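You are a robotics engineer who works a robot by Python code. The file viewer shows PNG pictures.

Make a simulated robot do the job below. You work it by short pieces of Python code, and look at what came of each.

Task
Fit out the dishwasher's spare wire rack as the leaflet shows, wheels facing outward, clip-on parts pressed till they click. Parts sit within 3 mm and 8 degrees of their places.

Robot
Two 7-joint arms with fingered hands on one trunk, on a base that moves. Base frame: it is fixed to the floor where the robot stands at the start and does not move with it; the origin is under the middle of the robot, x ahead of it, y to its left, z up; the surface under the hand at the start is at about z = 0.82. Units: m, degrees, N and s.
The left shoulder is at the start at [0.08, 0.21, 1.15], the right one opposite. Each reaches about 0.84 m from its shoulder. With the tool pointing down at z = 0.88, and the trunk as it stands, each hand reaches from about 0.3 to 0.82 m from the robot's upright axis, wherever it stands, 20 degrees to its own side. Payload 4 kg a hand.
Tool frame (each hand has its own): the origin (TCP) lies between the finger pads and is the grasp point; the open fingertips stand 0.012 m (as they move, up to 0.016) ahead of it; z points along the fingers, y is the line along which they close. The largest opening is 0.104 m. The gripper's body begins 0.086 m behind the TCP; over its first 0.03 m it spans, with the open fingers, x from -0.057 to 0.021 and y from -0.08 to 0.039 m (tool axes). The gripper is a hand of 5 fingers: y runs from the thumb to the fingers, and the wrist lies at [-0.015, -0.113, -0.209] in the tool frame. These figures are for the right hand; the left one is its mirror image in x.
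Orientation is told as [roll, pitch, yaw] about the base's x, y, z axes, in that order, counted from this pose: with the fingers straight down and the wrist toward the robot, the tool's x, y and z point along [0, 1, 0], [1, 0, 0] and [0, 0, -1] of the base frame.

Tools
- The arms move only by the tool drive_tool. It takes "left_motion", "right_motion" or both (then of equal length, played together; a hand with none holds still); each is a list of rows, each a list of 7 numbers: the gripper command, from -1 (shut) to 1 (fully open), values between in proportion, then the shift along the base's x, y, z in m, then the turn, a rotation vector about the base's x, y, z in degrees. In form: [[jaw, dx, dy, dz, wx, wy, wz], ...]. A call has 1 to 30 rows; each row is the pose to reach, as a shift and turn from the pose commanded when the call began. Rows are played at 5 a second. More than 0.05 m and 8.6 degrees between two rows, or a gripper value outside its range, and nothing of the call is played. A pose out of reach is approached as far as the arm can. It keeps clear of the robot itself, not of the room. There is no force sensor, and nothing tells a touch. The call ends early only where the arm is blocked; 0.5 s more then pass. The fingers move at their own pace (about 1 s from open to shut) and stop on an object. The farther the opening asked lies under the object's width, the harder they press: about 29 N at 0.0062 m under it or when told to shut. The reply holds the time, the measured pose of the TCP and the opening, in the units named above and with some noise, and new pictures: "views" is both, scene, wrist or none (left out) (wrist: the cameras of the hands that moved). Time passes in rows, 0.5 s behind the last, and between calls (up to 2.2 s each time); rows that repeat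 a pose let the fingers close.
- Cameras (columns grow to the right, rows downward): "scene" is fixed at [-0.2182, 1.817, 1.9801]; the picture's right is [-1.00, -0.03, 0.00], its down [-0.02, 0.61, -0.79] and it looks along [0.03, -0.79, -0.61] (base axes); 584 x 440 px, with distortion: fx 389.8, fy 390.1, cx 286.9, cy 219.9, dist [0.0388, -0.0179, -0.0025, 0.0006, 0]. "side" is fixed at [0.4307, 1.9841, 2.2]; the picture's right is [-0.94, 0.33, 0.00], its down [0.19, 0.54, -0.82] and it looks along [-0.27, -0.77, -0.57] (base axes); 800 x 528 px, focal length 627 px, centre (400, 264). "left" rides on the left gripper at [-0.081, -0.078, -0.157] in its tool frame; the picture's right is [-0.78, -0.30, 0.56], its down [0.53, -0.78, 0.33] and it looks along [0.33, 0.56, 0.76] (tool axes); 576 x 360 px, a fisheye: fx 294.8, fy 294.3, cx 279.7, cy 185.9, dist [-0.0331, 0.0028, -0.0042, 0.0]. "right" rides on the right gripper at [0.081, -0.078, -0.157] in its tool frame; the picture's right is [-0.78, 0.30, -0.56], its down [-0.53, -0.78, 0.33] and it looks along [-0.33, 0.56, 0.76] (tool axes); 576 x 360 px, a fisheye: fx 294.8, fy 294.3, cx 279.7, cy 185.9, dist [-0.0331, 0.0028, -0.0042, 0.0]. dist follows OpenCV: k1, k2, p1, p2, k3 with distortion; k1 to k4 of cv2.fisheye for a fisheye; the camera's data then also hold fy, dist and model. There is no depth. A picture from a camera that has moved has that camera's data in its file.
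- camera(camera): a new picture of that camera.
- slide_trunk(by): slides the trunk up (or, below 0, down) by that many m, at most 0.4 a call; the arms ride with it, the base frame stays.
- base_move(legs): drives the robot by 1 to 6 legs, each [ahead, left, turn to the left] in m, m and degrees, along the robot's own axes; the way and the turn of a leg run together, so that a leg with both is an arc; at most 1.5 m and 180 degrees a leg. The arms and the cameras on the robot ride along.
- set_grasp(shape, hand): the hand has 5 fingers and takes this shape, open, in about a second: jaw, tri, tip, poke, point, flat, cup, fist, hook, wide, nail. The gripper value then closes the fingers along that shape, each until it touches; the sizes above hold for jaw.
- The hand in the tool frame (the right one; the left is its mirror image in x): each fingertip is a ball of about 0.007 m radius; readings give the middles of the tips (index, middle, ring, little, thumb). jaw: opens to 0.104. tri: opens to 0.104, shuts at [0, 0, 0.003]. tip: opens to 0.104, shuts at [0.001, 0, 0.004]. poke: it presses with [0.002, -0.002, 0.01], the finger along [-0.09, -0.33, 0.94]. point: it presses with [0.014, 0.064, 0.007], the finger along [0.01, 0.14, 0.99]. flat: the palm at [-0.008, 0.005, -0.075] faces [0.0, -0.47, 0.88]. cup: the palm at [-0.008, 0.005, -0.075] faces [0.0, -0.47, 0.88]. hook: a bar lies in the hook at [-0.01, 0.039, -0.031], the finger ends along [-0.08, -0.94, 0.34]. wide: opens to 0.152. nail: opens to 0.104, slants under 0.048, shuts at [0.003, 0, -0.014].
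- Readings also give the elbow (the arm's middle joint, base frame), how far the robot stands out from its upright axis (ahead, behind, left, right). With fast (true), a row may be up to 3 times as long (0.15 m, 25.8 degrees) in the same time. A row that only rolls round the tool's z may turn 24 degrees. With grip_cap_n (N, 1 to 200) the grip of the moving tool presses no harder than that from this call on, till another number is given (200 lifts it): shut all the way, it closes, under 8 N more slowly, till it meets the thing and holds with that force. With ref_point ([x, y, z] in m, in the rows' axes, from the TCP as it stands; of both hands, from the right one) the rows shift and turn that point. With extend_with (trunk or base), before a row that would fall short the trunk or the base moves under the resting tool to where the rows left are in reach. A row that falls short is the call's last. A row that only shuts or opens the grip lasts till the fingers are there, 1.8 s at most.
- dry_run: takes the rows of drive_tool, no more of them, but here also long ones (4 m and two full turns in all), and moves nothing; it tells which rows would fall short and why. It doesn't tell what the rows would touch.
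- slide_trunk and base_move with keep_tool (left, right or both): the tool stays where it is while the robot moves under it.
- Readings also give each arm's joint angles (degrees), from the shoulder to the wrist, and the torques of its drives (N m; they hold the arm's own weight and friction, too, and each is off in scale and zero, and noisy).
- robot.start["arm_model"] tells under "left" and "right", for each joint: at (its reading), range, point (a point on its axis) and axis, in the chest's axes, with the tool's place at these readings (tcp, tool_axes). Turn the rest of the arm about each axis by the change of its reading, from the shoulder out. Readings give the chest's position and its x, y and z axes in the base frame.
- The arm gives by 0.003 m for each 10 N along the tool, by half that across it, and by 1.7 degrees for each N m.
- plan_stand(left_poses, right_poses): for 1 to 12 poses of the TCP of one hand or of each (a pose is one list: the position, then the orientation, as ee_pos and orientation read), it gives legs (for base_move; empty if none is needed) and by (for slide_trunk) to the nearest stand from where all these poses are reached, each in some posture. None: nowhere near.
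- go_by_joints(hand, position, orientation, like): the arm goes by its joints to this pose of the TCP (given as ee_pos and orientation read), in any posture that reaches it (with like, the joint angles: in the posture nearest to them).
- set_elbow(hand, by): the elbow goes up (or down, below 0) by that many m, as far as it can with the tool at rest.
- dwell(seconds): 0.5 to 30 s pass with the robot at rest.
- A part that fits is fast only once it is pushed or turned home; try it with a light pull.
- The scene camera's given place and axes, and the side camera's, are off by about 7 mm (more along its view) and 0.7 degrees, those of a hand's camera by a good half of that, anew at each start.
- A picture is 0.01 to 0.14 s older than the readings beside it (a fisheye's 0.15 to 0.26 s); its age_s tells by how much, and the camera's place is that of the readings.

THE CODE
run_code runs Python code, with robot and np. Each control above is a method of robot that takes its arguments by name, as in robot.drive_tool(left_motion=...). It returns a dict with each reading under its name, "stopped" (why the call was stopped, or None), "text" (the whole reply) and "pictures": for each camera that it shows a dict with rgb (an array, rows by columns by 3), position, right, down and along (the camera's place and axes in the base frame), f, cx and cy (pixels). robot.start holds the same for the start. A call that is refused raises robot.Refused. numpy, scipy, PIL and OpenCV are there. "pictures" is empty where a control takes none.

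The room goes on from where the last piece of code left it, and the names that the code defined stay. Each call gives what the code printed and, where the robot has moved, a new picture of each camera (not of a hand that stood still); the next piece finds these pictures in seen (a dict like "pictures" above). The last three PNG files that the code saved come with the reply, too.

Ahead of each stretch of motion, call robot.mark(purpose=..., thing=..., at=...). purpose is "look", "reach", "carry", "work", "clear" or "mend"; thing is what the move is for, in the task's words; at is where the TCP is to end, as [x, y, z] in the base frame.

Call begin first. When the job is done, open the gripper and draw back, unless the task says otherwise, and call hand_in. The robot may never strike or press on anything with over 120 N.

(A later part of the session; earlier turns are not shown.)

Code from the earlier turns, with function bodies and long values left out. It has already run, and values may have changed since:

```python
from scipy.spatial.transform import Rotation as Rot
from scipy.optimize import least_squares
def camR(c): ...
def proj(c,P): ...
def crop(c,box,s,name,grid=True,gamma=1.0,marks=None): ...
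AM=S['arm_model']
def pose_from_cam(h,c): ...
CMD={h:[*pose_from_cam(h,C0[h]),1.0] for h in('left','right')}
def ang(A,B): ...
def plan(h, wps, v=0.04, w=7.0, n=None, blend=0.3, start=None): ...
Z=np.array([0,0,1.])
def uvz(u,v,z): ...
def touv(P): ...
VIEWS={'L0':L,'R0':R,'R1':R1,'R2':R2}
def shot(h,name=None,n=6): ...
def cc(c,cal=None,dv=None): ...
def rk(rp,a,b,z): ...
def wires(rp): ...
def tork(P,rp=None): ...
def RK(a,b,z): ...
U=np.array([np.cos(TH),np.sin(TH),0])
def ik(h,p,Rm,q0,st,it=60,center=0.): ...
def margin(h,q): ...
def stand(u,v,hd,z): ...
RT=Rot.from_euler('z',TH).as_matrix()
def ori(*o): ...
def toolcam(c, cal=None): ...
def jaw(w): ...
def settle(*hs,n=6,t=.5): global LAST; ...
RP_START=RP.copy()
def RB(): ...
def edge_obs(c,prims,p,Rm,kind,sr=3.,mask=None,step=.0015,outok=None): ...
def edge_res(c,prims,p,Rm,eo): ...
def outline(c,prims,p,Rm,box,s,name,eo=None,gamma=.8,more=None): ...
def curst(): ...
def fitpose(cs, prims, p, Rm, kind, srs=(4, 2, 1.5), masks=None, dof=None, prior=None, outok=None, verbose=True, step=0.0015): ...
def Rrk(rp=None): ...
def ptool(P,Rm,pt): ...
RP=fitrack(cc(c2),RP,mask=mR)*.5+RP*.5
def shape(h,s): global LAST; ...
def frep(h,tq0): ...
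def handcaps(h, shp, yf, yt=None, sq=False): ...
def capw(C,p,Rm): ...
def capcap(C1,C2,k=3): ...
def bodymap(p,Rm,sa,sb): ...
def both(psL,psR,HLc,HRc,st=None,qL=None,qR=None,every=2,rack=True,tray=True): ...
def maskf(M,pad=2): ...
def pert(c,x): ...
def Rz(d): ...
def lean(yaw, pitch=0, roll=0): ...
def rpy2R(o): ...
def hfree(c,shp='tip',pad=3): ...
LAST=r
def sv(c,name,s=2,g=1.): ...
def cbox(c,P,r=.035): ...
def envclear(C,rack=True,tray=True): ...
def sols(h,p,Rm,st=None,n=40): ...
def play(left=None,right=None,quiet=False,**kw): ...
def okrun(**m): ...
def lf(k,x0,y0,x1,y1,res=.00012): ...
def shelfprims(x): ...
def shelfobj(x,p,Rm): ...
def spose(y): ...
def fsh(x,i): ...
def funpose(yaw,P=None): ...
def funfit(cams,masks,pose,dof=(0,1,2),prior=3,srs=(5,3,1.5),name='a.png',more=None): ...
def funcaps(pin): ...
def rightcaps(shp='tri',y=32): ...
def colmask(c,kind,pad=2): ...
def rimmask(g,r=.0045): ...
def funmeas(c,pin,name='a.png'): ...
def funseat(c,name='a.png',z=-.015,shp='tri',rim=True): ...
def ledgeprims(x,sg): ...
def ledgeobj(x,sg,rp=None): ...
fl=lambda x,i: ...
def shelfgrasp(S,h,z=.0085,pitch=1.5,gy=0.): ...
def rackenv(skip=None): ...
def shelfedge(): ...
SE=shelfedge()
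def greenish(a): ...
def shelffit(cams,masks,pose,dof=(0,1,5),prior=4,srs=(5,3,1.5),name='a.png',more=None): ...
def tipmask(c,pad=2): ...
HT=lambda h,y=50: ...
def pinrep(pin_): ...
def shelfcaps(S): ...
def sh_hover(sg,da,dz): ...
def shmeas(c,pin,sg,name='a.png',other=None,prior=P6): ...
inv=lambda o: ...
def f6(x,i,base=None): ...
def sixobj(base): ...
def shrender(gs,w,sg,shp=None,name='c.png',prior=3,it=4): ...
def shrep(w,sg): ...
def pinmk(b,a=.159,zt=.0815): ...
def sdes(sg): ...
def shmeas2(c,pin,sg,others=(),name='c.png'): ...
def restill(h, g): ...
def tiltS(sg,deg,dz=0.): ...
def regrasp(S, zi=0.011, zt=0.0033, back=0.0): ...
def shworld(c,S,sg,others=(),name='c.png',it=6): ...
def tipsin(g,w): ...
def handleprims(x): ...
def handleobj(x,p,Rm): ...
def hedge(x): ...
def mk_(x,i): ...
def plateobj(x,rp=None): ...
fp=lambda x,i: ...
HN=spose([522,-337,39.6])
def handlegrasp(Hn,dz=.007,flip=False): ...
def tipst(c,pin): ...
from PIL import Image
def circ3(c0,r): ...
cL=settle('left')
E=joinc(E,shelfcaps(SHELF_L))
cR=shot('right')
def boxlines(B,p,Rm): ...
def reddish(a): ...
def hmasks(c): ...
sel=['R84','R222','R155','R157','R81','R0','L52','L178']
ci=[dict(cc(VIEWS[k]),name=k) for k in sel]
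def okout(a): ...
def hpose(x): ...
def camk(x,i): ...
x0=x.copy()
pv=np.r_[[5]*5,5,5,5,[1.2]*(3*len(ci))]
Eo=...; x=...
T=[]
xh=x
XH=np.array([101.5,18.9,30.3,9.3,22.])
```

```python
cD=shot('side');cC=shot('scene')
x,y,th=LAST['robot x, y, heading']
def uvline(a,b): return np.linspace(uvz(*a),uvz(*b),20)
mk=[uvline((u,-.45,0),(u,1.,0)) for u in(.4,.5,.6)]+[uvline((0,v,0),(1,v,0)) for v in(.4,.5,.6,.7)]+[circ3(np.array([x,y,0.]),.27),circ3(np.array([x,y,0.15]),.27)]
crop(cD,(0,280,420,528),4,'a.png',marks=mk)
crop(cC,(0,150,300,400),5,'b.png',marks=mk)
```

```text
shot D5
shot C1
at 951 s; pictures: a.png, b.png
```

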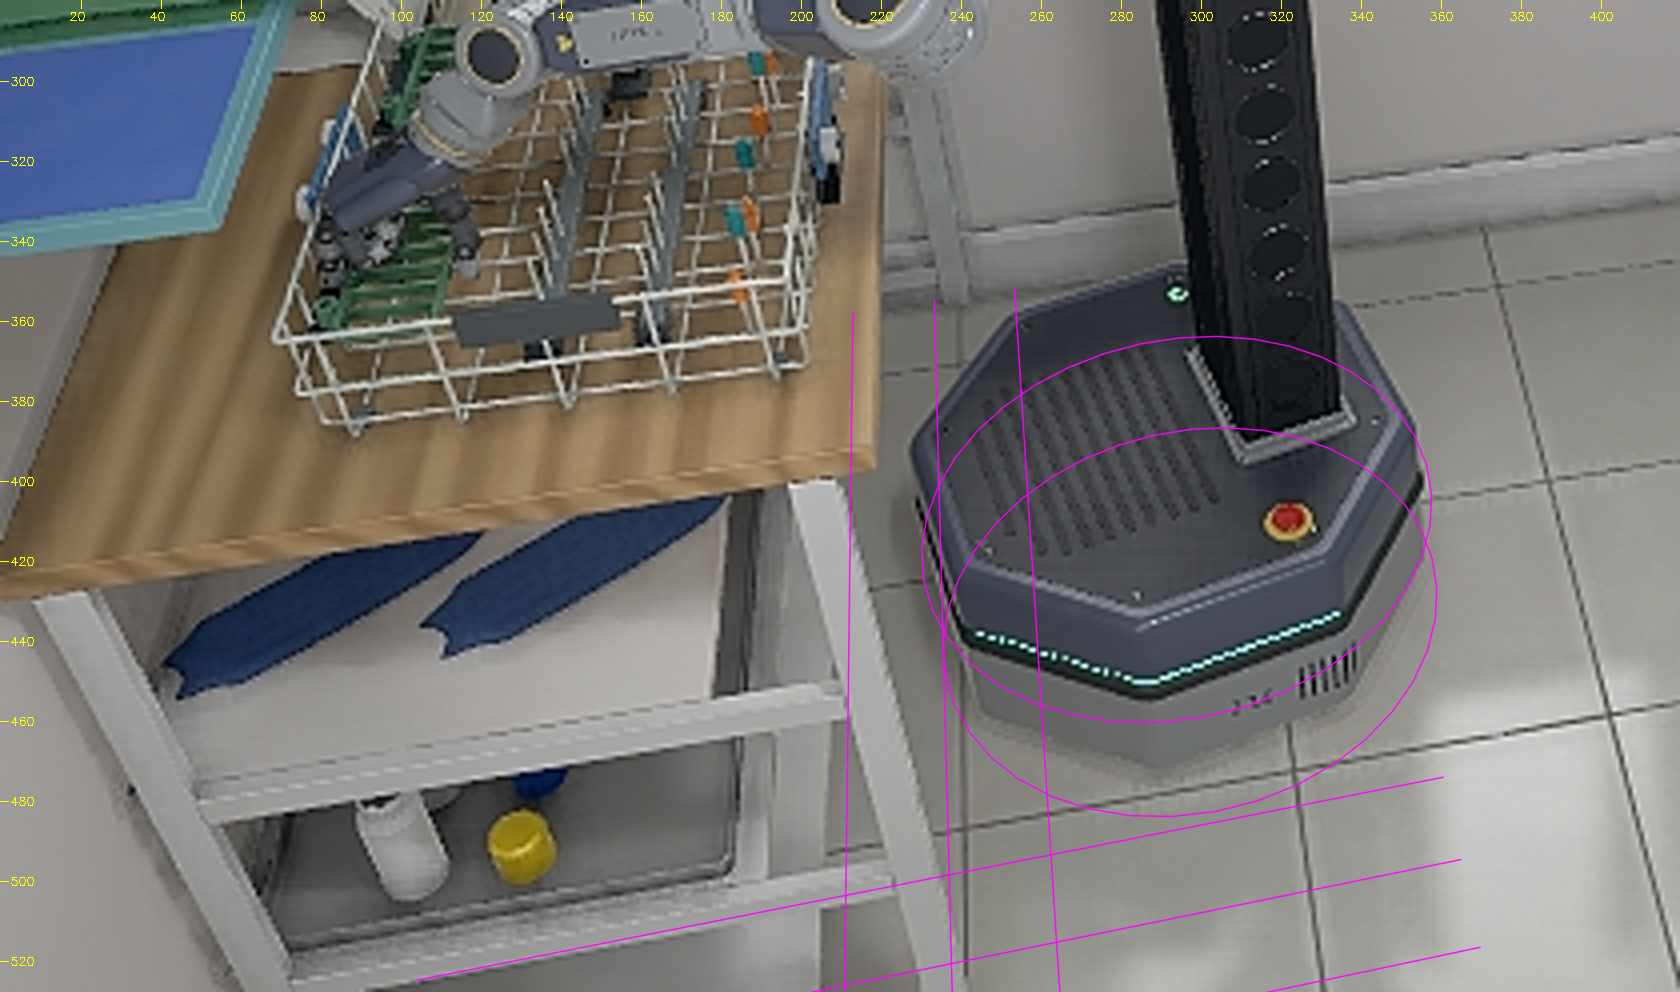

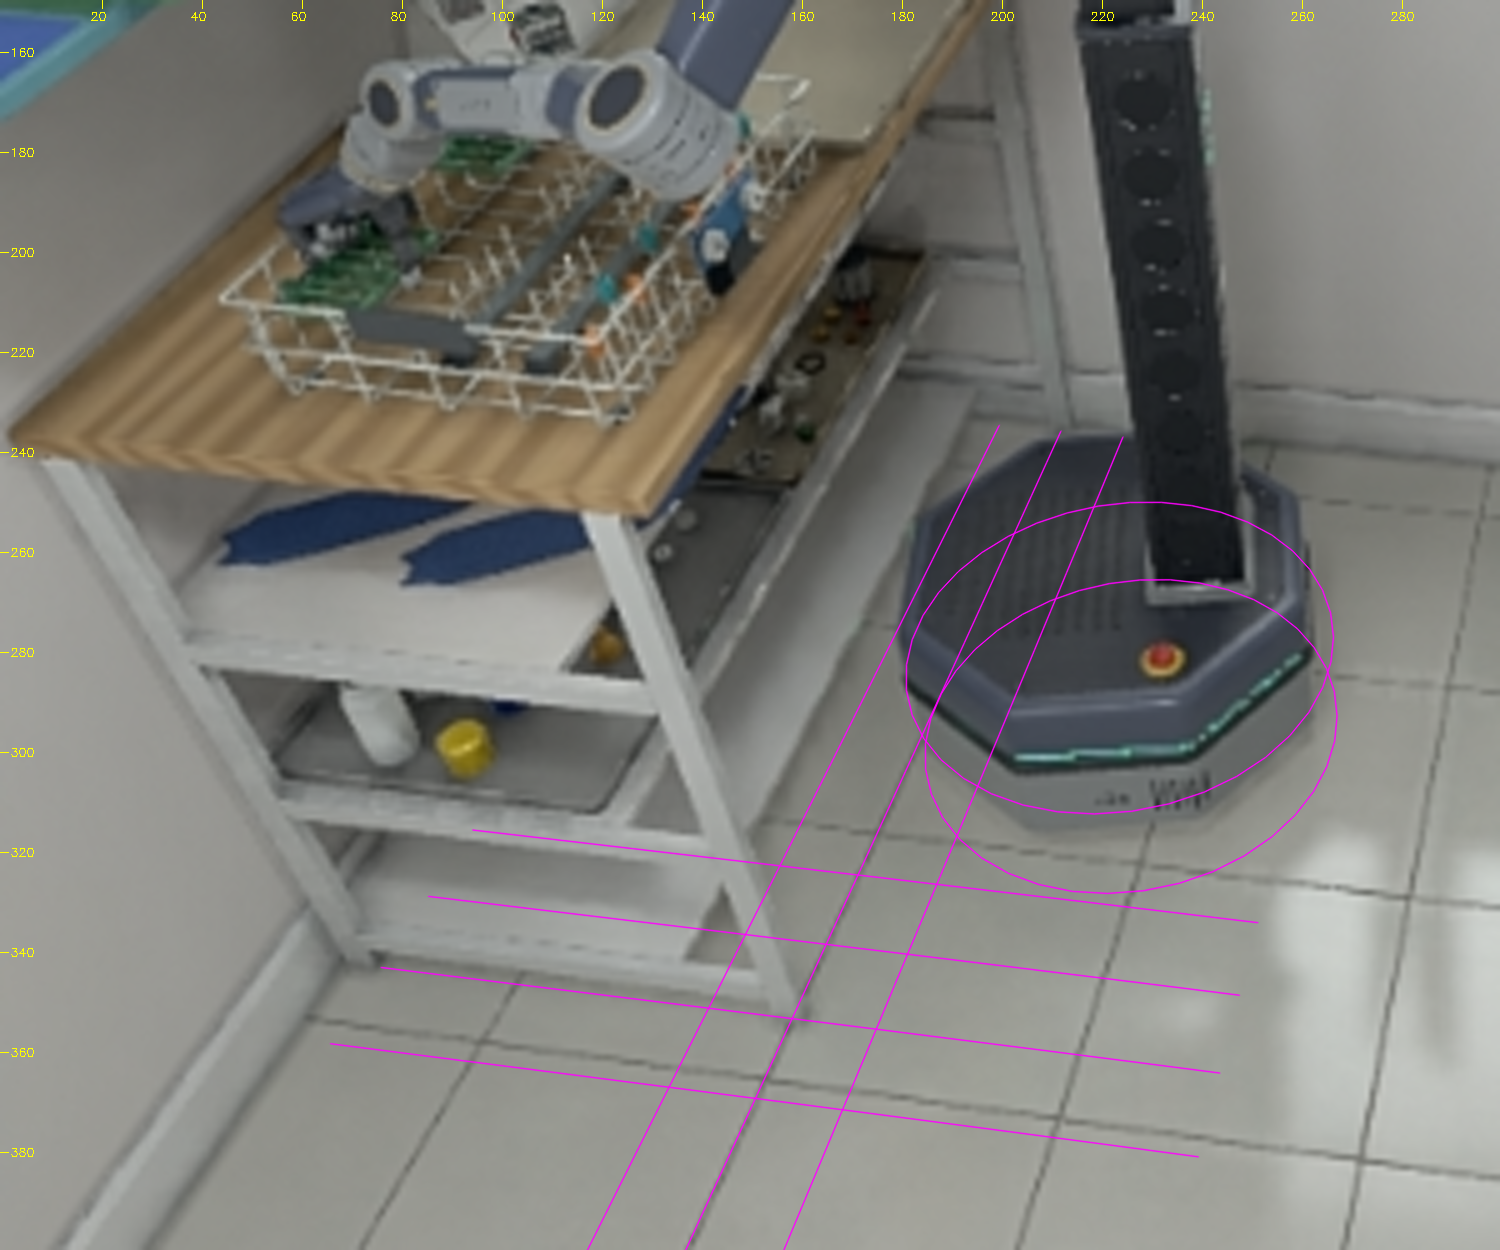

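```python
HN=hpose(xh)
def hdes(dz=0.,da=0.,db=0.): return RK(da,.2166+db,.1069-XH[4]*1e-3+dz),Rrk()
def hplace(dz=0.):
    D=hdes(dz);Rm=lean(90);return ptool(D[0]+Z*(XH[2]*1e-3-.007),Rm,np.array([0,0,.0035])),Rm
pP,RPl=hplace();print(touv(pP))
for u,v,hd in[(.17,.35,0),(.17,.35,15),(.15,.42,0),(.15,.42,12),(.13,.5,0),(.13,.5,12),(.2,.3,25),(.15,.42,25)]:
    st=stand(u,v,hd,1.32);S_=sols('right',pP,RPl,st,n=20)
    print(u,v,hd,[(m,q.tolist(),e.tolist()) for m,q,e in S_[:2]])
```

```text
[0.65407553 0.56329589 0.9405    ]
0.17 0.35 0 [(41, [-24.0, 53.0, -34.0, 43.0, 53.0, -64.0, -48.0], [0.47, 0.23, 1.13]), (41, [-14.0, 73.0, -97.0, 43.0, 109.0, -43.0, -43.0], [0.53, 0.19, 1.24])]
0.17 0.35 15 [(48, [0.0, 44.0, -45.0, 63.0, 51.0, -67.0, -37.0], [0.5, 0.2, 1.1]), (41, [-13.0, 39.0, -17.0, 63.0, 37.0, -74.0, -46.0], [0.46, 0.25, 1.08])]
0.15 0.42 0 [(49, [-5.0, 57.0, -64.0, 51.0, 75.0, -60.0, -47.0], [0.48, 0.21, 1.15]), (40, [-56.0, 72.0, 97.0, 51.0, -41.0, -75.0, -97.0], [0.38, 0.46, 1.23])]
0.15 0.42 12 [(46, [18.0, 72.0, -101.0, 66.0, 100.0, -41.0, -37.0], [0.56, 0.18, 1.23]), (43, [6.0, 41.0, -41.0, 66.0, 52.0, -72.0, -46.0], [0.46, 0.24, 1.09])]
0.13 0.5 0 [(51, [8.0, 56.0, -67.0, 56.0, 79.0, -64.0, -54.0], [0.45, 0.24, 1.15]), (46, [11.0, 69.0, -93.0, 56.0, -76.0, 51.0, 126.0], [0.48, 0.22, 1.21])]
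0.13 0.5 12 [(58, [32.0, 63.0, -89.0, 70.0, 90.0, -53.0, -46.0], [0.5, 0.2, 1.18]), (42, [27.0, 47.0, -62.0, 70.0, -112.0, 70.0, 130.0], [0.45, 0.24, 1.11])]
0.2 0.3 25 [(44, [-1.0, 36.0, -32.0, 71.0, 38.0, -71.0, -33.0], [0.51, 0.2, 1.07]), (38, [-24.0, 33.0, 6.0, 71.0, 23.0, -77.0, -45.0], [0.46, 0.25, 1.06])]
0.15 0.42 25 [(56, [41.0, 51.0, -80.0, 80.0, 70.0, -59.0, -33.0], [0.53, 0.18, 1.13]), (41, [31.0, 36.0, -53.0, 80.0, 53.0, -74.0, -42.0], [0.48, 0.23, 1.07])]
at 951 s; pictures: none, as the robot has not moved
```

```python
import linecache
ks=[k for k in linecache.cache if k.startswith('code')];print(len(ks))
hits=[]
for k in ks:
    try: src=''.join(linecache.cache[k][2])
    except Exception: continue
    if "robot.mark" in src and ("thing='wire rack'" in src or "thing='rack'" in src or "thing='spare" in src): hits.append((k,src))
print([k for k,_ in hits])
for k,s in hits[:8]: print('##',k);print(s[:1300])
```

```text
519
['code126', 'code177', 'code205', 'code206', 'code222', 'code518']
## code126
pG=p0-RA()*.005+RB()*.015-Z*.021
robot.mark(purpose='reach',thing='rack',at=pG.tolist())
go('left',[(pP+Z*.008,Rm,j),(pG+Z*.029,Rm,jaw(.028)),(pG,Rm,jaw(.028))],v=.014)
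cL=settle('left');print(tipsrk(cL));crop(cc(cL),(240,170,410,310),6,'b.png',gamma=.6)
st=curst();qR=np.array(LAST['right_joint angles'])
## code177
robot.mark(purpose='clear',thing='rack',at=pLn.tolist())
grip('left',jaw(.03),200)
robot.mark(purpose='reach',thing='wheel',at=pRpre.tolist())
psL=psL[1:];r=play(left=psL,right=psR)
print(touv(r['left_elbow']).round(2),touv(r['right_elbow']).round(2),r['chest position'])
shape('left','tip')
for s in np.linspace(0,1,6):
    s_=ststep(curst(),stF[:3]+[curst()[3]],s);o=[]
    for h,C in(('left',handcaps('left','tip',59)),('right',HR)):
        p,Rm,P=fkw(h,np.array(LAST[h+'_joint angles']),s_);o.append(envclear(joinc(armcaps(P),capw(C,p,Rm))))
    print(s,o)
print(inspect.getsource(base_to));print(inspect.getsource(sync))

## code205
psR=plan('right',[(uvz(.47,.04,.985),mixR(CMD['right'][1],RBr,.7),None),(pBr+Z*.028-RB()*.012,RBr,jaw(.03)),(pBr+Z*.016,RBr,None,.012)],v=.035,w=7)
robot.mark(purpose='reach',thing='rack',at=pBr.tolist())
r=play(right=psR);print(touv(r['right_elbow']),touv(r['left_elbow']))
cR=settle('right');Mr=hmask(cR,HO_);rp_=fitrack(cc(cR),RP,mask=maskf(Mr));print(tipsrk(cR,rp_))
overlay(cR['name'],s=2,name='a.png',c=cc(cR));

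## code206
RP[:2]=rp_[:2];RP[3]=rp_[3]
p=CMD['right'][0]-Z*.017
robot.mark(purpose='reach',thing='rack',at=p.tolist())
go('right',[(p,None,jaw(.022))],v=.01);grip('right',-1,16);tqR=np.array(LAST['right_joint torques']);print(np.array(LAST['right_fingertips'])[[0,1,4]]*1e3)
p2=CMD['left'][0]-RA()*.0135
robot.mark(purpose='work',thing='wheel',at=p2.tolist())
go('left',[(p2,None,None)],v=.005);frep('left',tq0);frep('right',tqR)
cL=settle('left',n=12);M=addwheel(hmask(cL,HLs),cL,Q2,m2);fitrack(cc(cL),RP,mask=maskf(M))
crop(cL,(230,140,350,300),8,'a.png',gamma=.45);

## code222
p=CMD['right'][0]-Z*.0148+RA()*.0022
robot.mark(purpose='reach',thing='rack',at=p.tolist())
go('right',[(p,None,jaw(.022))],v=.01,quiet=True);grip('right',-1,12);tqR=np.array(LAST['right_joint torques']);print(np.array(LAST['right_fingertips'])[[0,1,4]]*1e3)
cL,cR=settle('left','right',n=16);Q2,m2=wheelL(cL,QL,mL_,name='b.png')
Mr=hmask(cR,handcaps('right','tri',8));rp_=fitrack(cc(cR),RP,mask=maskf(Mr),free6=True);rp_=fitrack(cc(cR),RP,mask=maskf(Mr));RP[:2]=rp_[:2];RP[3]=rp_[3]
p0,R0_=carT(1,-.0365,rp_);tp,tR=cL['pose']
outline(cc(cR),carrier(CD),p0,R0_,(200,0,300,90),12,'a.png',gamma=.7,more=[circ(tp+tR@(Q2-m2*.01),r_,tR@m2) for r_ in(.014,.0045)]);

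## code518
import linecache
ks=[k for k in linecache.cache if k.startswith('code')];print(len(ks))
hits=[]
for k in ks:
    try: src=''.join(linecache.cache[k][2])
    except Exception: continue
    if "robot.mark" in src and ("thing='wire rack'" in src or "thing='rack'" in src or "thing='spare" in src): hits.append((k,src))
print([k for k,_ in hits])
for k,s in hits[:8]: print('##',k);print(s[:1300])
print(inspect.getsource(rackcaps));print(inspect.getsource(carcaps))

at 951 s; pictures: none, as the robot has not moved
```

```python
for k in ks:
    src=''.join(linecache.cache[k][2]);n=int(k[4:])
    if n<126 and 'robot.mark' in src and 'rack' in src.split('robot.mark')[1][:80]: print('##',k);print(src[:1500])
W=wires(RP)
print([(w[0],(np.array(w[1])*1e3).round().tolist(),(np.array(w[2])*1e3).round().tolist()) for w in W if min(w[1][0],w[2][0])<-.16 and max(w[1][0],w[2][0])<-.13])
print(RP_START,RP)
```

```text
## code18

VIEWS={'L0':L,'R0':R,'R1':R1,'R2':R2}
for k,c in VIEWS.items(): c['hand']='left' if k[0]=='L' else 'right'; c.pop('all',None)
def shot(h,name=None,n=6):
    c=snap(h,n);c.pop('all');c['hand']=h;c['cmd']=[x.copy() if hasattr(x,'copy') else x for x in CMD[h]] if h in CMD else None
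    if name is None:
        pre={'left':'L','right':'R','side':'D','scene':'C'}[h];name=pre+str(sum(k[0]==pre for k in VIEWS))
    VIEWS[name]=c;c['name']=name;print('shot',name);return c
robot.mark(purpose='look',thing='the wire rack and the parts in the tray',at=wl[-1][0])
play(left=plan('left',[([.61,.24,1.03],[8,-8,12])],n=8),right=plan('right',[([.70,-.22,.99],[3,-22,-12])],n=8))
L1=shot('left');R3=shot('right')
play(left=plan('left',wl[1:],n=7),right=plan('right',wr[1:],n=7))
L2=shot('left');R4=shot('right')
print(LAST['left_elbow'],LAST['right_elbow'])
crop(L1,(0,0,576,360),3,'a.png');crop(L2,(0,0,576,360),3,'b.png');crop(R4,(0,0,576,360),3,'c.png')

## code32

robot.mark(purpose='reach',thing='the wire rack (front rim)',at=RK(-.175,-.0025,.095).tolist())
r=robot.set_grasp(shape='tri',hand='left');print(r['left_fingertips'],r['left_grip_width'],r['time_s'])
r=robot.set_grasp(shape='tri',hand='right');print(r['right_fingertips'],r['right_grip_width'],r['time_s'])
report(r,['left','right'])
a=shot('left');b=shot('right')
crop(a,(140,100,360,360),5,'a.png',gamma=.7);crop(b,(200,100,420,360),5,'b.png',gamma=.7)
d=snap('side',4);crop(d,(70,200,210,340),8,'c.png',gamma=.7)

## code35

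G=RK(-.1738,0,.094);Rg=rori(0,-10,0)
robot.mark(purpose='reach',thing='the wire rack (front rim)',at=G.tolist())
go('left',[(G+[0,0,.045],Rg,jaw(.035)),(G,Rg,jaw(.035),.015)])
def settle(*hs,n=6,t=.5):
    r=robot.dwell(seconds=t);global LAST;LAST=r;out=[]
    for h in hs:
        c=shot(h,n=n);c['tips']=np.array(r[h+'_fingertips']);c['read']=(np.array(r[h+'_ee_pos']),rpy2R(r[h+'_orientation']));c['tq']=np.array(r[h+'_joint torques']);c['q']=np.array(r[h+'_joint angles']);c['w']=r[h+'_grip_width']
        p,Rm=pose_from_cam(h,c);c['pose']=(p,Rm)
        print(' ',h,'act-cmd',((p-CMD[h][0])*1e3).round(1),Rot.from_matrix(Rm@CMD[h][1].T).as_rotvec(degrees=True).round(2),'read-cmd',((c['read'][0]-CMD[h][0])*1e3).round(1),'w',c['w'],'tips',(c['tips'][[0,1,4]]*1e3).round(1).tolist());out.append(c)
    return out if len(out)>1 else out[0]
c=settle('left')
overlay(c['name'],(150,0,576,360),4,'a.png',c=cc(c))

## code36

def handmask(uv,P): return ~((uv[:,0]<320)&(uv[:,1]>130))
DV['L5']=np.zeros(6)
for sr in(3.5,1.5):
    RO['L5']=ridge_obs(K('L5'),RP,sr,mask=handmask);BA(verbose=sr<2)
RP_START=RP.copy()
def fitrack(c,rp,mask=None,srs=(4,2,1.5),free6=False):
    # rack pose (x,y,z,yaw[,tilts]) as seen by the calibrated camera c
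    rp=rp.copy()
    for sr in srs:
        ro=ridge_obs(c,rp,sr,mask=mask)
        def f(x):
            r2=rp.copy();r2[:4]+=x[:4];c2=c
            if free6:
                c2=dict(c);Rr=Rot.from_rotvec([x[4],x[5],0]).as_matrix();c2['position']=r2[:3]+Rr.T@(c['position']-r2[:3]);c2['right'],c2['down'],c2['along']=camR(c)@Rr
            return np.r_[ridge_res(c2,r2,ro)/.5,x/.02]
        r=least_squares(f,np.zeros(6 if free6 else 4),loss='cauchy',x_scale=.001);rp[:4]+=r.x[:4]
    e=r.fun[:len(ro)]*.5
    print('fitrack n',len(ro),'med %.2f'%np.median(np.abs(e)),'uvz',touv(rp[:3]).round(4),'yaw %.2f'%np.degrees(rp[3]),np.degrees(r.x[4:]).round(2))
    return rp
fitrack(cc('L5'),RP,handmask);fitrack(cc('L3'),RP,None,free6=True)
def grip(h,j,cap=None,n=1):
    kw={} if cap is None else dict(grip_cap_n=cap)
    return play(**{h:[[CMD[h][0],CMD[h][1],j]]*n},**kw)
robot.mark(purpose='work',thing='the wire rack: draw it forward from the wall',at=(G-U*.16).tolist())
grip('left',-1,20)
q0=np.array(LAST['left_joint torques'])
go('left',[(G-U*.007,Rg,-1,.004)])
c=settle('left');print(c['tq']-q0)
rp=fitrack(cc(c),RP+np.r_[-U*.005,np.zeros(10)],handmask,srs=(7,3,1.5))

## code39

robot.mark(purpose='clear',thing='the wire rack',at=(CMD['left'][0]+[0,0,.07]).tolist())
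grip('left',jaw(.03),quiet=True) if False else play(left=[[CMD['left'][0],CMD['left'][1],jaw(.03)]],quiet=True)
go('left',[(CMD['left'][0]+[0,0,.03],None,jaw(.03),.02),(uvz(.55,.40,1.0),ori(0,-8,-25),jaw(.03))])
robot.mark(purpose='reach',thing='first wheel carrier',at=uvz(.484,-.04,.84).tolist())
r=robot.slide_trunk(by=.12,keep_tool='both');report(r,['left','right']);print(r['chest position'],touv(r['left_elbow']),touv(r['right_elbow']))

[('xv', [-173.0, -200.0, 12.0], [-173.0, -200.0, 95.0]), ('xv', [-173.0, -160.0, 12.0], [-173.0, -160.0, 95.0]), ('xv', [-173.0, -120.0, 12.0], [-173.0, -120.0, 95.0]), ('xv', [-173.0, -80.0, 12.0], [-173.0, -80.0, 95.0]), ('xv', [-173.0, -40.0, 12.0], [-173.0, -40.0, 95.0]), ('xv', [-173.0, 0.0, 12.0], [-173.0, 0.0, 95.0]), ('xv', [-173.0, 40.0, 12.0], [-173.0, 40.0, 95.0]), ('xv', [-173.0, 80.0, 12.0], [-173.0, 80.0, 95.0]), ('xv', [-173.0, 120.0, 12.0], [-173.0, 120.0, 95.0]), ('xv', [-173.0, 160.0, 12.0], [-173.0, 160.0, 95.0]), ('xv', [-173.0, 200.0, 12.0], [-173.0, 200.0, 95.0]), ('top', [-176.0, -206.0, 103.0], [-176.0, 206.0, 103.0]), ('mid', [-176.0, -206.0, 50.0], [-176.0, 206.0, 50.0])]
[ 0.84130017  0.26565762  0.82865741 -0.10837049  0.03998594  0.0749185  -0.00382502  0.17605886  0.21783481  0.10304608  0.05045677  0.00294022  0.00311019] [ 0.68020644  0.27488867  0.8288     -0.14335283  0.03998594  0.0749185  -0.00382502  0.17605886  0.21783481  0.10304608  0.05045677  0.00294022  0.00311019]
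at 951 s; pictures: none, as the robot has not moved
```

```python
x=np.r_[XH[:5],0,0,0,np.zeros(3*len(ci)),0];x0=x.copy();pv=np.r_[[5]*5,5,5,5,[1.2]*(3*len(ci)),.5]
pv[8+18:8+21]=3
for sr in(4,2,1.5):
    Eo=[edge_obs(camk(x,i),hedge(x),*hpose(x),reddish,sr,None,.001,okout) for i in range(len(ci))]
    def res_(x):
        e=np.concatenate([(edge_res(camk(x,i),hedge(x),*hpose(x),e)+x[-1])/.4 for i,e in enumerate(Eo)]);return np.r_[np.sign(e)*np.sqrt(np.log1p(e*e))/2.5,(x-x0)/pv]
    r=least_squares(res_,x);x=r.x
    print(x[:8].round(2),x[-1].round(2))
print(x[8:-1].reshape(-1,3).round(1),np.sqrt(np.diag(np.linalg.inv(r.jac.T@r.jac)))[:8].round(2));xh=x
```

```text
[103.31  19.49  30.7    9.22  20.65   0.3   -2.06   0.  ] -0.03
[103.35  19.42  30.75   9.22  21.56   0.28  -2.04  -0.03] -0.02
[103.34  19.42  30.71   9.11  21.5    0.28  -2.05  -0.03] -0.01
[[ 1.4  0.7  0.7]
 [ 0.5 -0.8 -0.6]
 [-0.7 -1.  -0.2]
 [ 0.1  0.3  0.3]
 [-1.3  0.6 -0.7]
 [-0.9  0.2 -1.2]
 [ 2.1  5.   2.9]
 [ 0.5 -0.7  1.1]] [0.49 0.27 0.46 0.75 1.7  0.48 0.53 0.11]
at 951 s; pictures: none, as the robot has not moved
```

```python
HN=hpose(xh);XH=np.array([103.4,19.4,30.7,9.3,22.]);print(touv(HN[0]))
pH,RH=handlegrasp(HN,dz=.008);print(touv(pH),touv(CMD['right'][0]),ang(RH,CMD['right'][1]))
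def hplace(dz=0.):
    D=hdes(dz);Rm=lean(90);return ptool(D[0]+Z*(XH[2]*1e-3-.008),Rm,np.array([0,0,.0035])),Rm
NS=(.16,.38,4);stN=stand(*NS,curst()[3]);st0=list(LAST['robot x, y, heading'])+[curst()[3]]
pW,RW=uvz(.47,.63,.995),ori(0,-5,-35)
pW0,RW0=bodymap(pW,RW,stN,st0);print('left wait pre-image',touv(pW0))
p1=CMD['left'][0];jl=CMD['left'][2]
psL=plan('left',[(p1+Z*.02-Rrk()@[.001,0,0],None,jl,.01),(p1+Z*.075-Rrk()@[.015,0,0],None,jl,.03),(pW0,RW0,jl)],v=.04,blend=.4)
j45=jaw(.046)
st_r=[CMD['right'][0],CMD['right'][1],j45]
psR=[st_r]*0+plan('right',[(pH+Z*.045,RH,j45,.006),(pH,RH,j45,.012)],start=st_r)
print(len(psL),len(psR))
print('tri open now',envclear(capw(handcaps('right','tri',60),*CMD['right'][:2]),False,False))
oL,oR=both(psL,psR,HT('left',46),handcaps('right','tri',31),every=2,rack=False,tray=False)
print(min((capcap(capw(HT('left',46),o[2],o[3]),E,1)[0] for o in oL[3:]),key=lambda x:x[2]))
# what the left camera will see from the waiting pose
```

```text
[ 0.5222073  -0.33924885  0.824     ]
[ 0.5222073  -0.33924885  0.8502    ] [ 0.527  -0.312   0.9105] 0.15133686442351477
left wait pre-image [0.50079346 0.40944391 0.995     ]
13 12
tri open now (49, 'sill')
0 L [ 51.  55. -93.  75.  38. -40.  23.] 54 (88, 'table') R [-15. -44.  52. 119.  10. -58.  41.] 22 (47, 'sill') ('upper', 'upper', 320.0)
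2 L [ 52.  52. -86.  78.  37. -45.  18.] 55 (89, 'shelf') R [ -5. -36.  52. 117.  11. -59.  27.] 30 (39, 'sill') ('upper', 'upper', 320.0)
4 L [ 55.  52. -82.  87.  38. -54.  15.] 52 (55, 'shelf') R [  1. -31.  52. 115.  13. -59.  19.] 32 (29, 'sill') ('upper', 'upper', 319.3)
6 L [ 69.  46. -85. 101.  42. -59.   4.] 38 (95, 'shelf') R [  4. -28.  52. 113.  13. -58.  14.] 34 (20, 'sill') ('upper', 'upper', 318.2)
8 L [ 88.  44. -95. 113.  49. -62.  -8.] 19 (144, 'shelf') R [  9. -26.  48. 109.  13. -55.  11.] 38 (13, 'sill') ('upper', 'upper', 316.9)
10 L [ 101.   64. -113.  123.   62.  -45.  -10.] 6 (177, 'table') R [ 12. -25.  46. 106.  12. -51.  10.] 41 (13, 'sill') ('upper', 'upper', 315.7)
12 L [  98.   85. -124.  127.   68.  -25.   -7.] 9 (180, 'table') R [ 14. -24.  44. 106.  12. -51.   8.] 41 (13, 'sill') ('upper', 'upper', 314.8)
('ix0', 'top', 12.9)
at 951 s; pictures: none, as the robot has not moved
```

```python
RP_END=RP_START.copy();RP_END[:3]-=U*.017;RP_END[2]=RP[2]
def pushpose(h,rp,b,yaw=0,pitch=0,dz=0.):
    Rm=Rrk(rp)@Rz(yaw)@rpy2R([0,-pitch,0]);return ptool(rk(rp,-.176,b,.1015+dz),Rm,np.array([0,0,.0035])),Rm
qL0=np.array(LAST['left_joint angles']);qR0=np.array(LAST['right_joint angles'])
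def bestq(h,p,Rm,st,q0): 
    q,e,P=ik(h,p,Rm,q0,st,it=120,center=.08);return q,(margin(h,q) if e<.001 else -e*1e3),P
for u,v,hd in[(.16,.38,4),(.12,.40,5),(.10,.42,8),(.08,.45,10),(.12,.36,12),(.08,.38,18),(.05,.42,15)]:
    st=stand(u,v,hd,1.32);q,m,P=bestq('right',*hplace(),st,[0,50,-50,60,60,-65,-45]);o=[]
    for h,b,q0 in(('left',.14,[40,25,-70,110,0,-70,20]),('right',-.14,[0,-20,50,110,10,-60,10])):
        for rp in(RP,RP_END):
            q_,m_,P_=bestq(h,*pushpose(h,rp,b),st,q0);o.append((round(m_),round(q_[3])))
    print(u,v,hd,'handle',round(m),q.round(),'push L,L,R,R',o)
print(AM['left']['range'],touv(P[1]))
```

```text
0.16 0.38 4 handle 50 [ -8.  52. -51.  52.  63. -63. -44.] push L,L,R,R [(22, 125), (39, 104), (14, 133), (36, 111)]
0.12 0.4 5 handle 42 [ -7.  55. -49.  44.  66. -63. -51.] push L,L,R,R [(29, 118), (39, 94), (18, 129), (42, 105)]
0.1 0.42 8 handle 44 [ -0.  55. -49.  46.  67. -65. -54.] push L,L,R,R [(36, 111), (41, 85), (19, 128), (42, 103)]
0.08 0.45 10 handle 44 [  6.  54. -48.  46.  68. -67. -57.] push L,L,R,R [(34, 104), (43, 76), (22, 125), (41, 99)]
0.12 0.36 12 handle 45 [ -3.  54. -48.  47.  63. -62. -46.] push L,L,R,R [(31, 116), (43, 90), (16, 131), (38, 109)]
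0.08 0.38 18 handle 45 [  7.  54. -47.  47.  65. -65. -51.] push L,L,R,R [(39, 104), (48, 74), (18, 129), (42, 105)]
0.05 0.42 15 handle 36 [  5.  58. -45.  38.  69. -66. -60.] push L,L,R,R [(37, 98), (49, 66), (24, 123), (42, 97)]
[[-107.0, 107.0], [-66.0, 124.0], [-147.0, 147.0], [2.0, 147.0], [-164.0, 164.0], [-115.0, 115.0], [-172.0, 172.0]] [0.18149936 0.23862303 1.32060004]
at 951 s; pictures: none, as the robot has not moved
```

```python
NS=(.10,.42,8);stN=stand(*NS,curst()[3])
pW,RW=uvz(.48,.625,.99),ori(0,-5,-30)
pW0,RW0=bodymap(pW,RW,stN,st0);print('left wait pre-image',touv(pW0))
psL=plan('left',[(p1+Z*.02-Rrk()@[.001,0,0],None,jl,.01),(p1+Z*.07-Rrk()@[.015,0,0],None,jl,.03),(pW0,RW0,jl)],v=.035,blend=.4)
psR=plan('right',[(pH+Z*.045,RH,j45,.006),(pH,RH,j45,.012)],start=st_r)
oL,oR=both(psL,psR,HT('left',46),handcaps('right','tri',31),every=3,rack=False,tray=False)
print([capcap(capw(HT('left',46),o[2],o[3]),E,1)[0] for o in oL[2:7]])
ct=toolcam(VIEWS['L186'])
def camat(ct,p,Rm): o=dict(ct);o['position']=p+Rm@ct['position'];o['right'],o['down'],o['along']=camR(ct)@Rm.T;return o
cw=camat(ct,pW,RW);print(tork(cw['position']),proj(cw,np.array([RK(a,.2166,z) for a in(-.055,.055) for z in(.085,.135)])).round())
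```

```text
left wait pre-image [0.59369709 0.35023925 0.99      ]
0 L [ 51.  55. -93.  75.  38. -40.  23.] 54 (88, 'table') R [-15. -44.  52. 119.  10. -58.  41.] 22 (47, 'sill') ('upper', 'upper', 320.0)
3 L [ 53.  52. -84.  82.  37. -50.  16.] 54 (71, 'shelf') R [ -2. -33.  52. 116.  12. -59.  23.] 31 (34, 'sill') ('upper', 'upper', 319.8)
6 L [ 64.  46. -84.  99.  40. -59.   7.] 43 (83, 'shelf') R [  4. -28.  52. 113.  13. -58.  14.] 34 (20, 'sill') ('upper', 'upper', 318.2)
9 L [ 80.  40. -95. 115.  44. -64.  -4.] 27 (135, 'shelf') R [ 10. -26.  47. 107.  12. -53.  10.] 40 (13, 'sill') ('upper', 'upper', 316.3)
11 L [  84.   45. -102.  119.   47.  -61.   -3.] 23 (150, 'shelf') R [ 13. -25.  45. 106.  12. -51.   9.] 41 (13, 'sill') ('upper', 'upper', 315.2)
[('ix0', 'xv', 1.1), ('ix0', 'top', 12.5), ('ix0', 'top', 36.0), ('ix0', 'top', 57.5), ('th0', 'rowtine', 66.3)]
[-0.28940371  0.2439634   0.30900149] [[288. 161.]
 [260. 138.]
 [240. 134.]
 [215. 115.]]
at 951 s; pictures: none, as the robot has not moved
```

```python
pW,RW=uvz(.475,.665,.985),ori(0,-3,-8)
cw=camat(ct,pW,RW);print(tork(cw['position']),proj(cw,np.array([RK(a,.2166,z) for a in(-.055,.055) for z in(.085,.135)])).round())
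pW0,RW0=bodymap(pW,RW,stN,st0);print('left wait pre-image',touv(pW0))
psL=plan('left',[(p1+Z*.02-Rrk()@[.0015,0,0],None,jl,.01),(p1+Z*.07-Rrk()@[.015,0,0],None,jl,.03),(pW0,RW0,jl)],v=.035,blend=.4)
oL,oR=both(psL,psR,HT('left',46),handcaps('right','tri',31),every=3,rack=False,tray=False)
robot.mark(purpose='reach',thing='red handle',at=[float(x) for x in pH])
r=shape('right','tri');print(np.array(r['right_fingertips'])*1e3)
n_=max(len(psL),len(psR));psL=psL+[psL[-1]]*(n_-len(psL));psR=psR+[psR[-1]]*(n_-len(psR))
print(okrun(left=psL,right=psR),[round(touv(x[0])[2],3) for x in psR])
```

```text
[-0.27180232  0.24284025  0.30694004] [[349. 105.]
 [326.  75.]
 [305.  64.]
 [284.  39.]]
left wait pre-image [0.58570677 0.3897507  0.985     ]
0 L [ 51.  55. -93.  75.  38. -40.  23.] 54 (89, 'table') R [-15. -44.  52. 119.  10. -58.  41.] 22 (47, 'sill') ('upper', 'upper', 320.0)
3 L [ 53.  52. -84.  83.  37. -51.  17.] 54 (66, 'shelf') R [ -2. -33.  52. 116.  12. -59.  23.] 31 (34, 'sill') ('upper', 'upper', 319.8)
6 L [ 67.  43. -86. 103.  32. -63.  15.] 40 (98, 'shelf') R [  4. -28.  52. 113.  13. -58.  14.] 34 (20, 'sill') ('upper', 'upper', 318.2)
9 L [  87.   43. -105.  122.   29.  -66.   20.] 20 (158, 'shelf') R [ 10. -26.  47. 107.  12. -53.  10.] 40 (13, 'sill') ('upper', 'upper', 316.3)
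11 L [  85.   53. -110.  123.   30.  -61.   30.] 22 (163, 'shelf') R [ 13. -25.  45. 106.  12. -51.   9.] 41 (13, 'sill') ('upper', 'upper', 315.2)
[[  8.9  58.8   2.9]
 [ -8.9  56.    4.6]
 [-25.1  -7.  -55.4]
 [-35.8  -8.2 -62.2]
 [  0.  -59.9   2.2]]
True [np.float64(0.91), np.float64(0.908), np.float64(0.905), np.float64(0.903), np.float64(0.9), np.float64(0.897), np.float64(0.892), np.float64(0.883), np.float64(0.872), np.float64(0.861), np.float64(0.853), np.float64(0.85)]
at 952 s; pictures: scene, right, side
```

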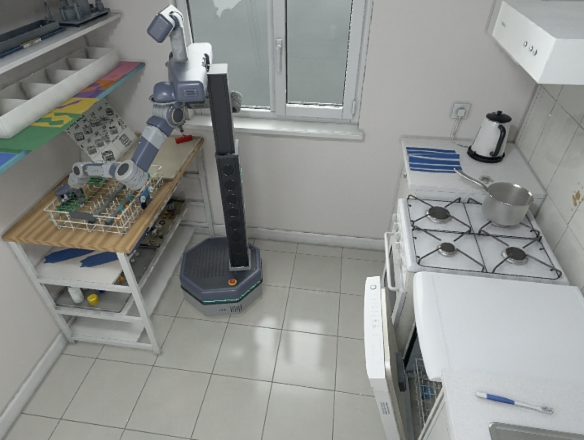

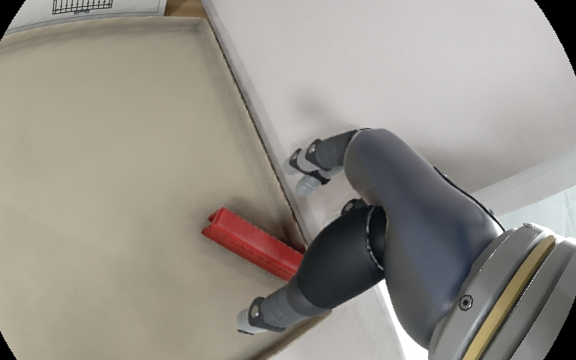

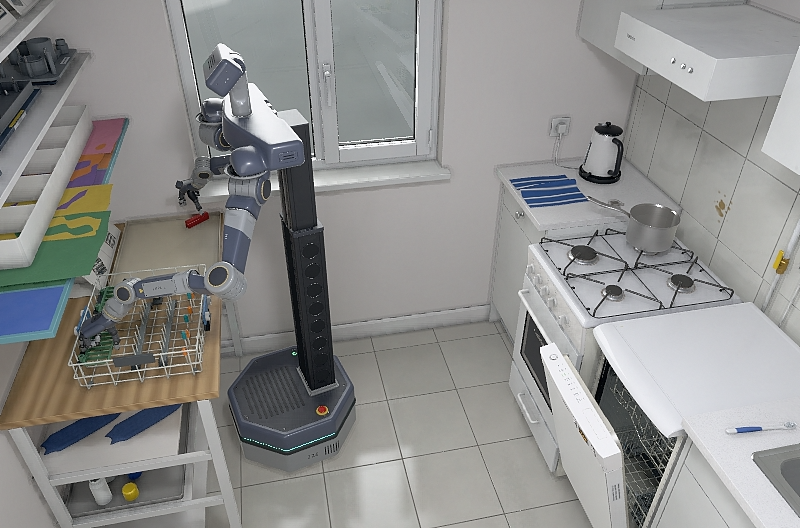

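```python
tqR0=np.array(LAST['right_joint torques'])
play(left=psL,right=psR)
cL,cR=settle('left','right');frep('right',tqR0)
def handlefit(cams,masks,pose,dof=(0,1,5),prior=4,srs=(5,3,1.5),name='a.png',more=None,outok=None):
    HC=np.array([0,0,XH[2]*1e-3-.008]);B6=np.zeros((6,6));B6[:3,:3]=pose[1];B6[3:,3:]=pose[1];B=B6[:,list(dof)];pv=np.broadcast_to(prior,len(dof))*np.array([1e-3]*3+[np.pi/180]*3)[list(dof)]
    prs=[(x[0],x[1]-HC,x[2]-HC,*x[3:]) for x in hedge(XH)];p,Rm,Eo=fitpose(cams,prs,pose[0]+pose[1]@HC,pose[1],reddish,srs=srs,masks=masks,dof=B,prior=pv,step=.001,outok=outok);T=[]
    for c,e in zip(cams,Eo):
        b,s=cbox(c,p,.07);t=outline(c,prs,p,Rm,b,s*1.2,name,e,more=more);T.append(np.pad(t,((0,964-t.shape[0]),(0,964-t.shape[1]),(0,0))))
    Image.fromarray(np.hstack(T)).save(name);return p-Rm@HC,Rm
Hw=handlefit([cc(cR)],[maskf(hfree(cR,'tri')[1],1)],HN,dof=(0,1,2,5),prior=[3,3,2,2],outok=okout)
print('tips in handle',((cR['pose'][0]+cR['tips'][[0,1,4]]@cR['pose'][1].T-Hw[0])@Hw[1]*1e3).round(1).tolist())
sv(cL,'b.png',2)
```

```text
left t 954.7 pos [0.6456, 0.3335, 0.983] [0.7, -3.5, -9.6] err mm [21.2  9.4 -2. ] deg [ 0.6 -0.6  0.3] w 0.076 q [79.5, 59.2, -109.5, 119.3, 30.9, -55.8, 36.3]
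right t 954.7 pos [0.4885, -0.3996, 0.8999] [-2.4, -4.9, -55.9] err mm [ 6.  -5.9 49.7] deg [-5.4 -0.7  0.5] w 0.045 q [-19.3, -48.9, 51.5, 113.3, 4.7, -49.6, 48.3]
STOPPED stopped in row 11 (right hand): the arm was blocked; the commanded pose is now the measured one time_s: 954.7
left_ee_pos: [0.6456, 0.3335, 0.983]
left_orientation: [0.7, -3.5, -9.6]
left_grip_width: 0.076
left_shape: tip
left_fingertips: [[0.0002, 0.0457, 0.0042], [0.0097, -0.0031, -0.0481], [0.0252, -0.0075, -0.0555], [0.036, -0.008, -0.0614], [0.0003, -0.0454, 0.0027]]
left_joint angles: [79.5, 59.2, -109.5, 119.3, 30.9, -55.8, 36.3]
left_joint torques: [-1.04, 5.72, 4.53, 2.85, -0.39, 0.63, -0.08]
left_elbow: [0.3005, 0.5644, 1.1722]
right_ee_pos: [0.4885, -0.3996, 0.8999]
right_orientation: [-2.4, -4.9, -55.9]
right_grip_width: 0.045
right_shape: tri
right_fingertips: [[0.0091, 0.0298, 0.004], [-0.009, 0.0294, 0.0047], [-0.0241, -0.0061, -0.0536], [-0.0361, -0.0086, -0.0612], [0.0007, -0.031, 0.0033]]
right_joint angles: [-19.3, -48.9, 51.5, 113.3, 4.7, -49.6, 48.3]
right_joint torques: [-0.83, -6.06, 1.1, 3.53, 0.14, -0.42, -0.03]
right_elbow: [0.1273, -0.1988, 1.132]
left joints allow a turn about the tool's z of: [30.0, -70.0]
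right joints allow a turn about the tool's z of: [230.0, -30.0]
trunk travel left (down, up): [-0.696, 0.144]
robot x, y, heading: [0.2415, 0.0916, 6.1]
stands out: [0.482, 0.27, 0.548, 0.573]
chest position: [0.2439, 0.0887, 1.3224]
chest axes: [[0.9941, 0.1088, 0.0], [-0.1088, 0.9941, -0.0016], [-0.0001, 0.0016, 1.0]]
stopped in row 11 (right hand): the arm was blocked; the commanded pose is now the measured one
!! ['stopped in row 11 (right hand): the arm was blocked; the commanded pose is now the measured one']
Traceback (most recent call last):
  File "code525", line 2, in <module>
    play(left=psL,right=psR)
    ~~~~^^^^^^^^^^^^^^^^^^^^
  File "code369", line 10, in play
    raise RuntimeError('fell short')
RuntimeError: fell short
at 955 s; pictures: scene, right, left, side
```

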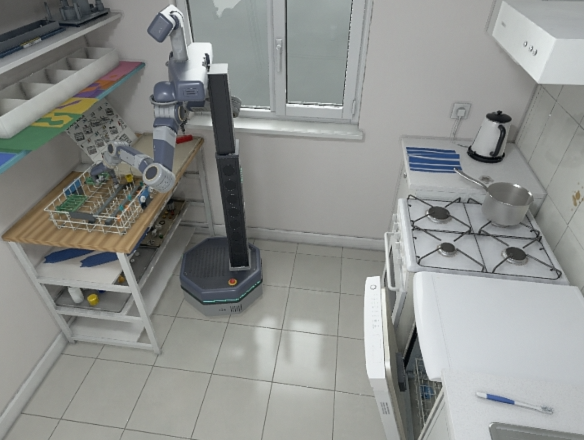

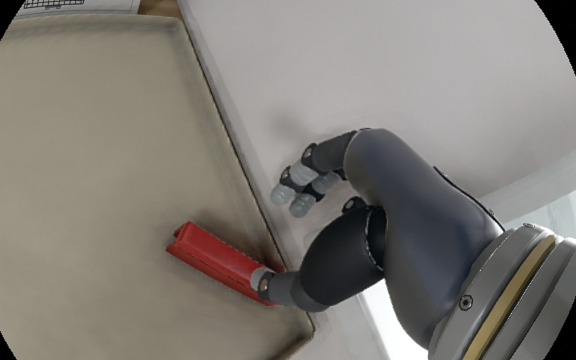

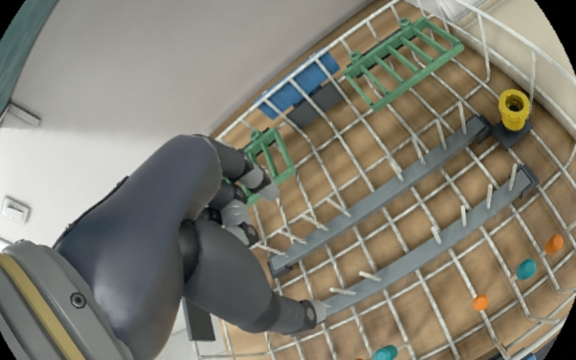

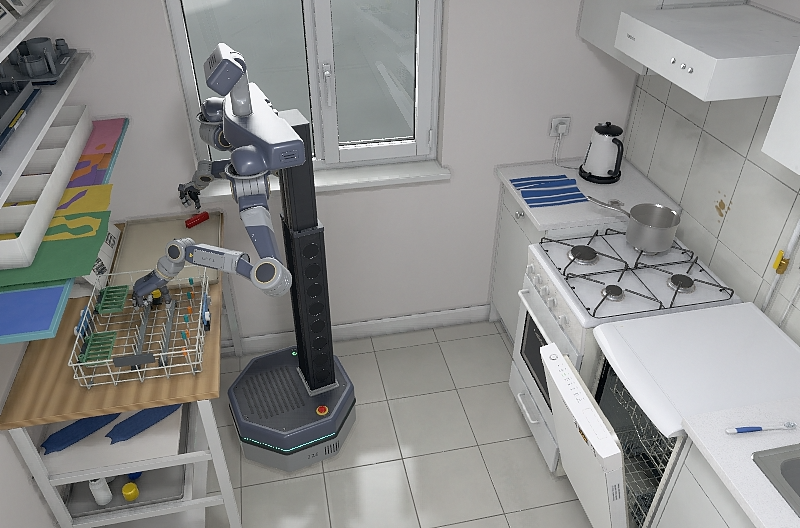

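```python
r=LAST;print(r['right_ee_pos'],touv(np.array(r['right_ee_pos'])),CMD['right'][2],CMD['left'][2])
cR=shot('right');cR['tips']=np.array(r['right_fingertips']);cR['read']=(np.array(r['right_ee_pos']),rpy2R(r['right_orientation']));cR['pose']=pose_from_cam('right',cR)
print(touv(cR['pose'][0]),Rot.from_matrix(cR['pose'][1]@RH.T).as_rotvec(degrees=True)@RT);frep('right',tqR0)
def sillmk(v=-.41,u1=.52,z0=.91,z1=.955,vw=-.46): return [uvline((.1,v,z1),(u1,v,z1)),uvline((.1,v,z0),(u1,v,z0)),uvline((u1,v,z1),(u1,vw,z1)),uvline((u1,v,z0),(u1,v,z1)),uvline((.43,vw,.82),(1.,vw,.82))]
crop(cc(cR),(200,0,576,360),4,'a.png',marks=sillmk(),gamma=1.6)
cD=shot('side');crop(cD,(150,130,330,260),9,'b.png',marks=sillmk(),gamma=1.2)
crop(cc('R222'),(200,0,576,360),4,'c.png',marks=sillmk(),gamma=1.6)
```

```text
[0.4885, -0.3996, 0.8999] [ 0.52884506 -0.34443477  0.8999    ] -0.11538461538461531 0.48076923076923084
shot R223
[ 0.5291161  -0.34503833  0.90064555] [-5.28792949 -1.26885812  0.43438012]
  F(a,b,z) [ 0.3 -1.2  6.8] err [0. 0. 0.] w 0.045
shot D6
at 955 s; pictures: a.png, b.png, c.png
```

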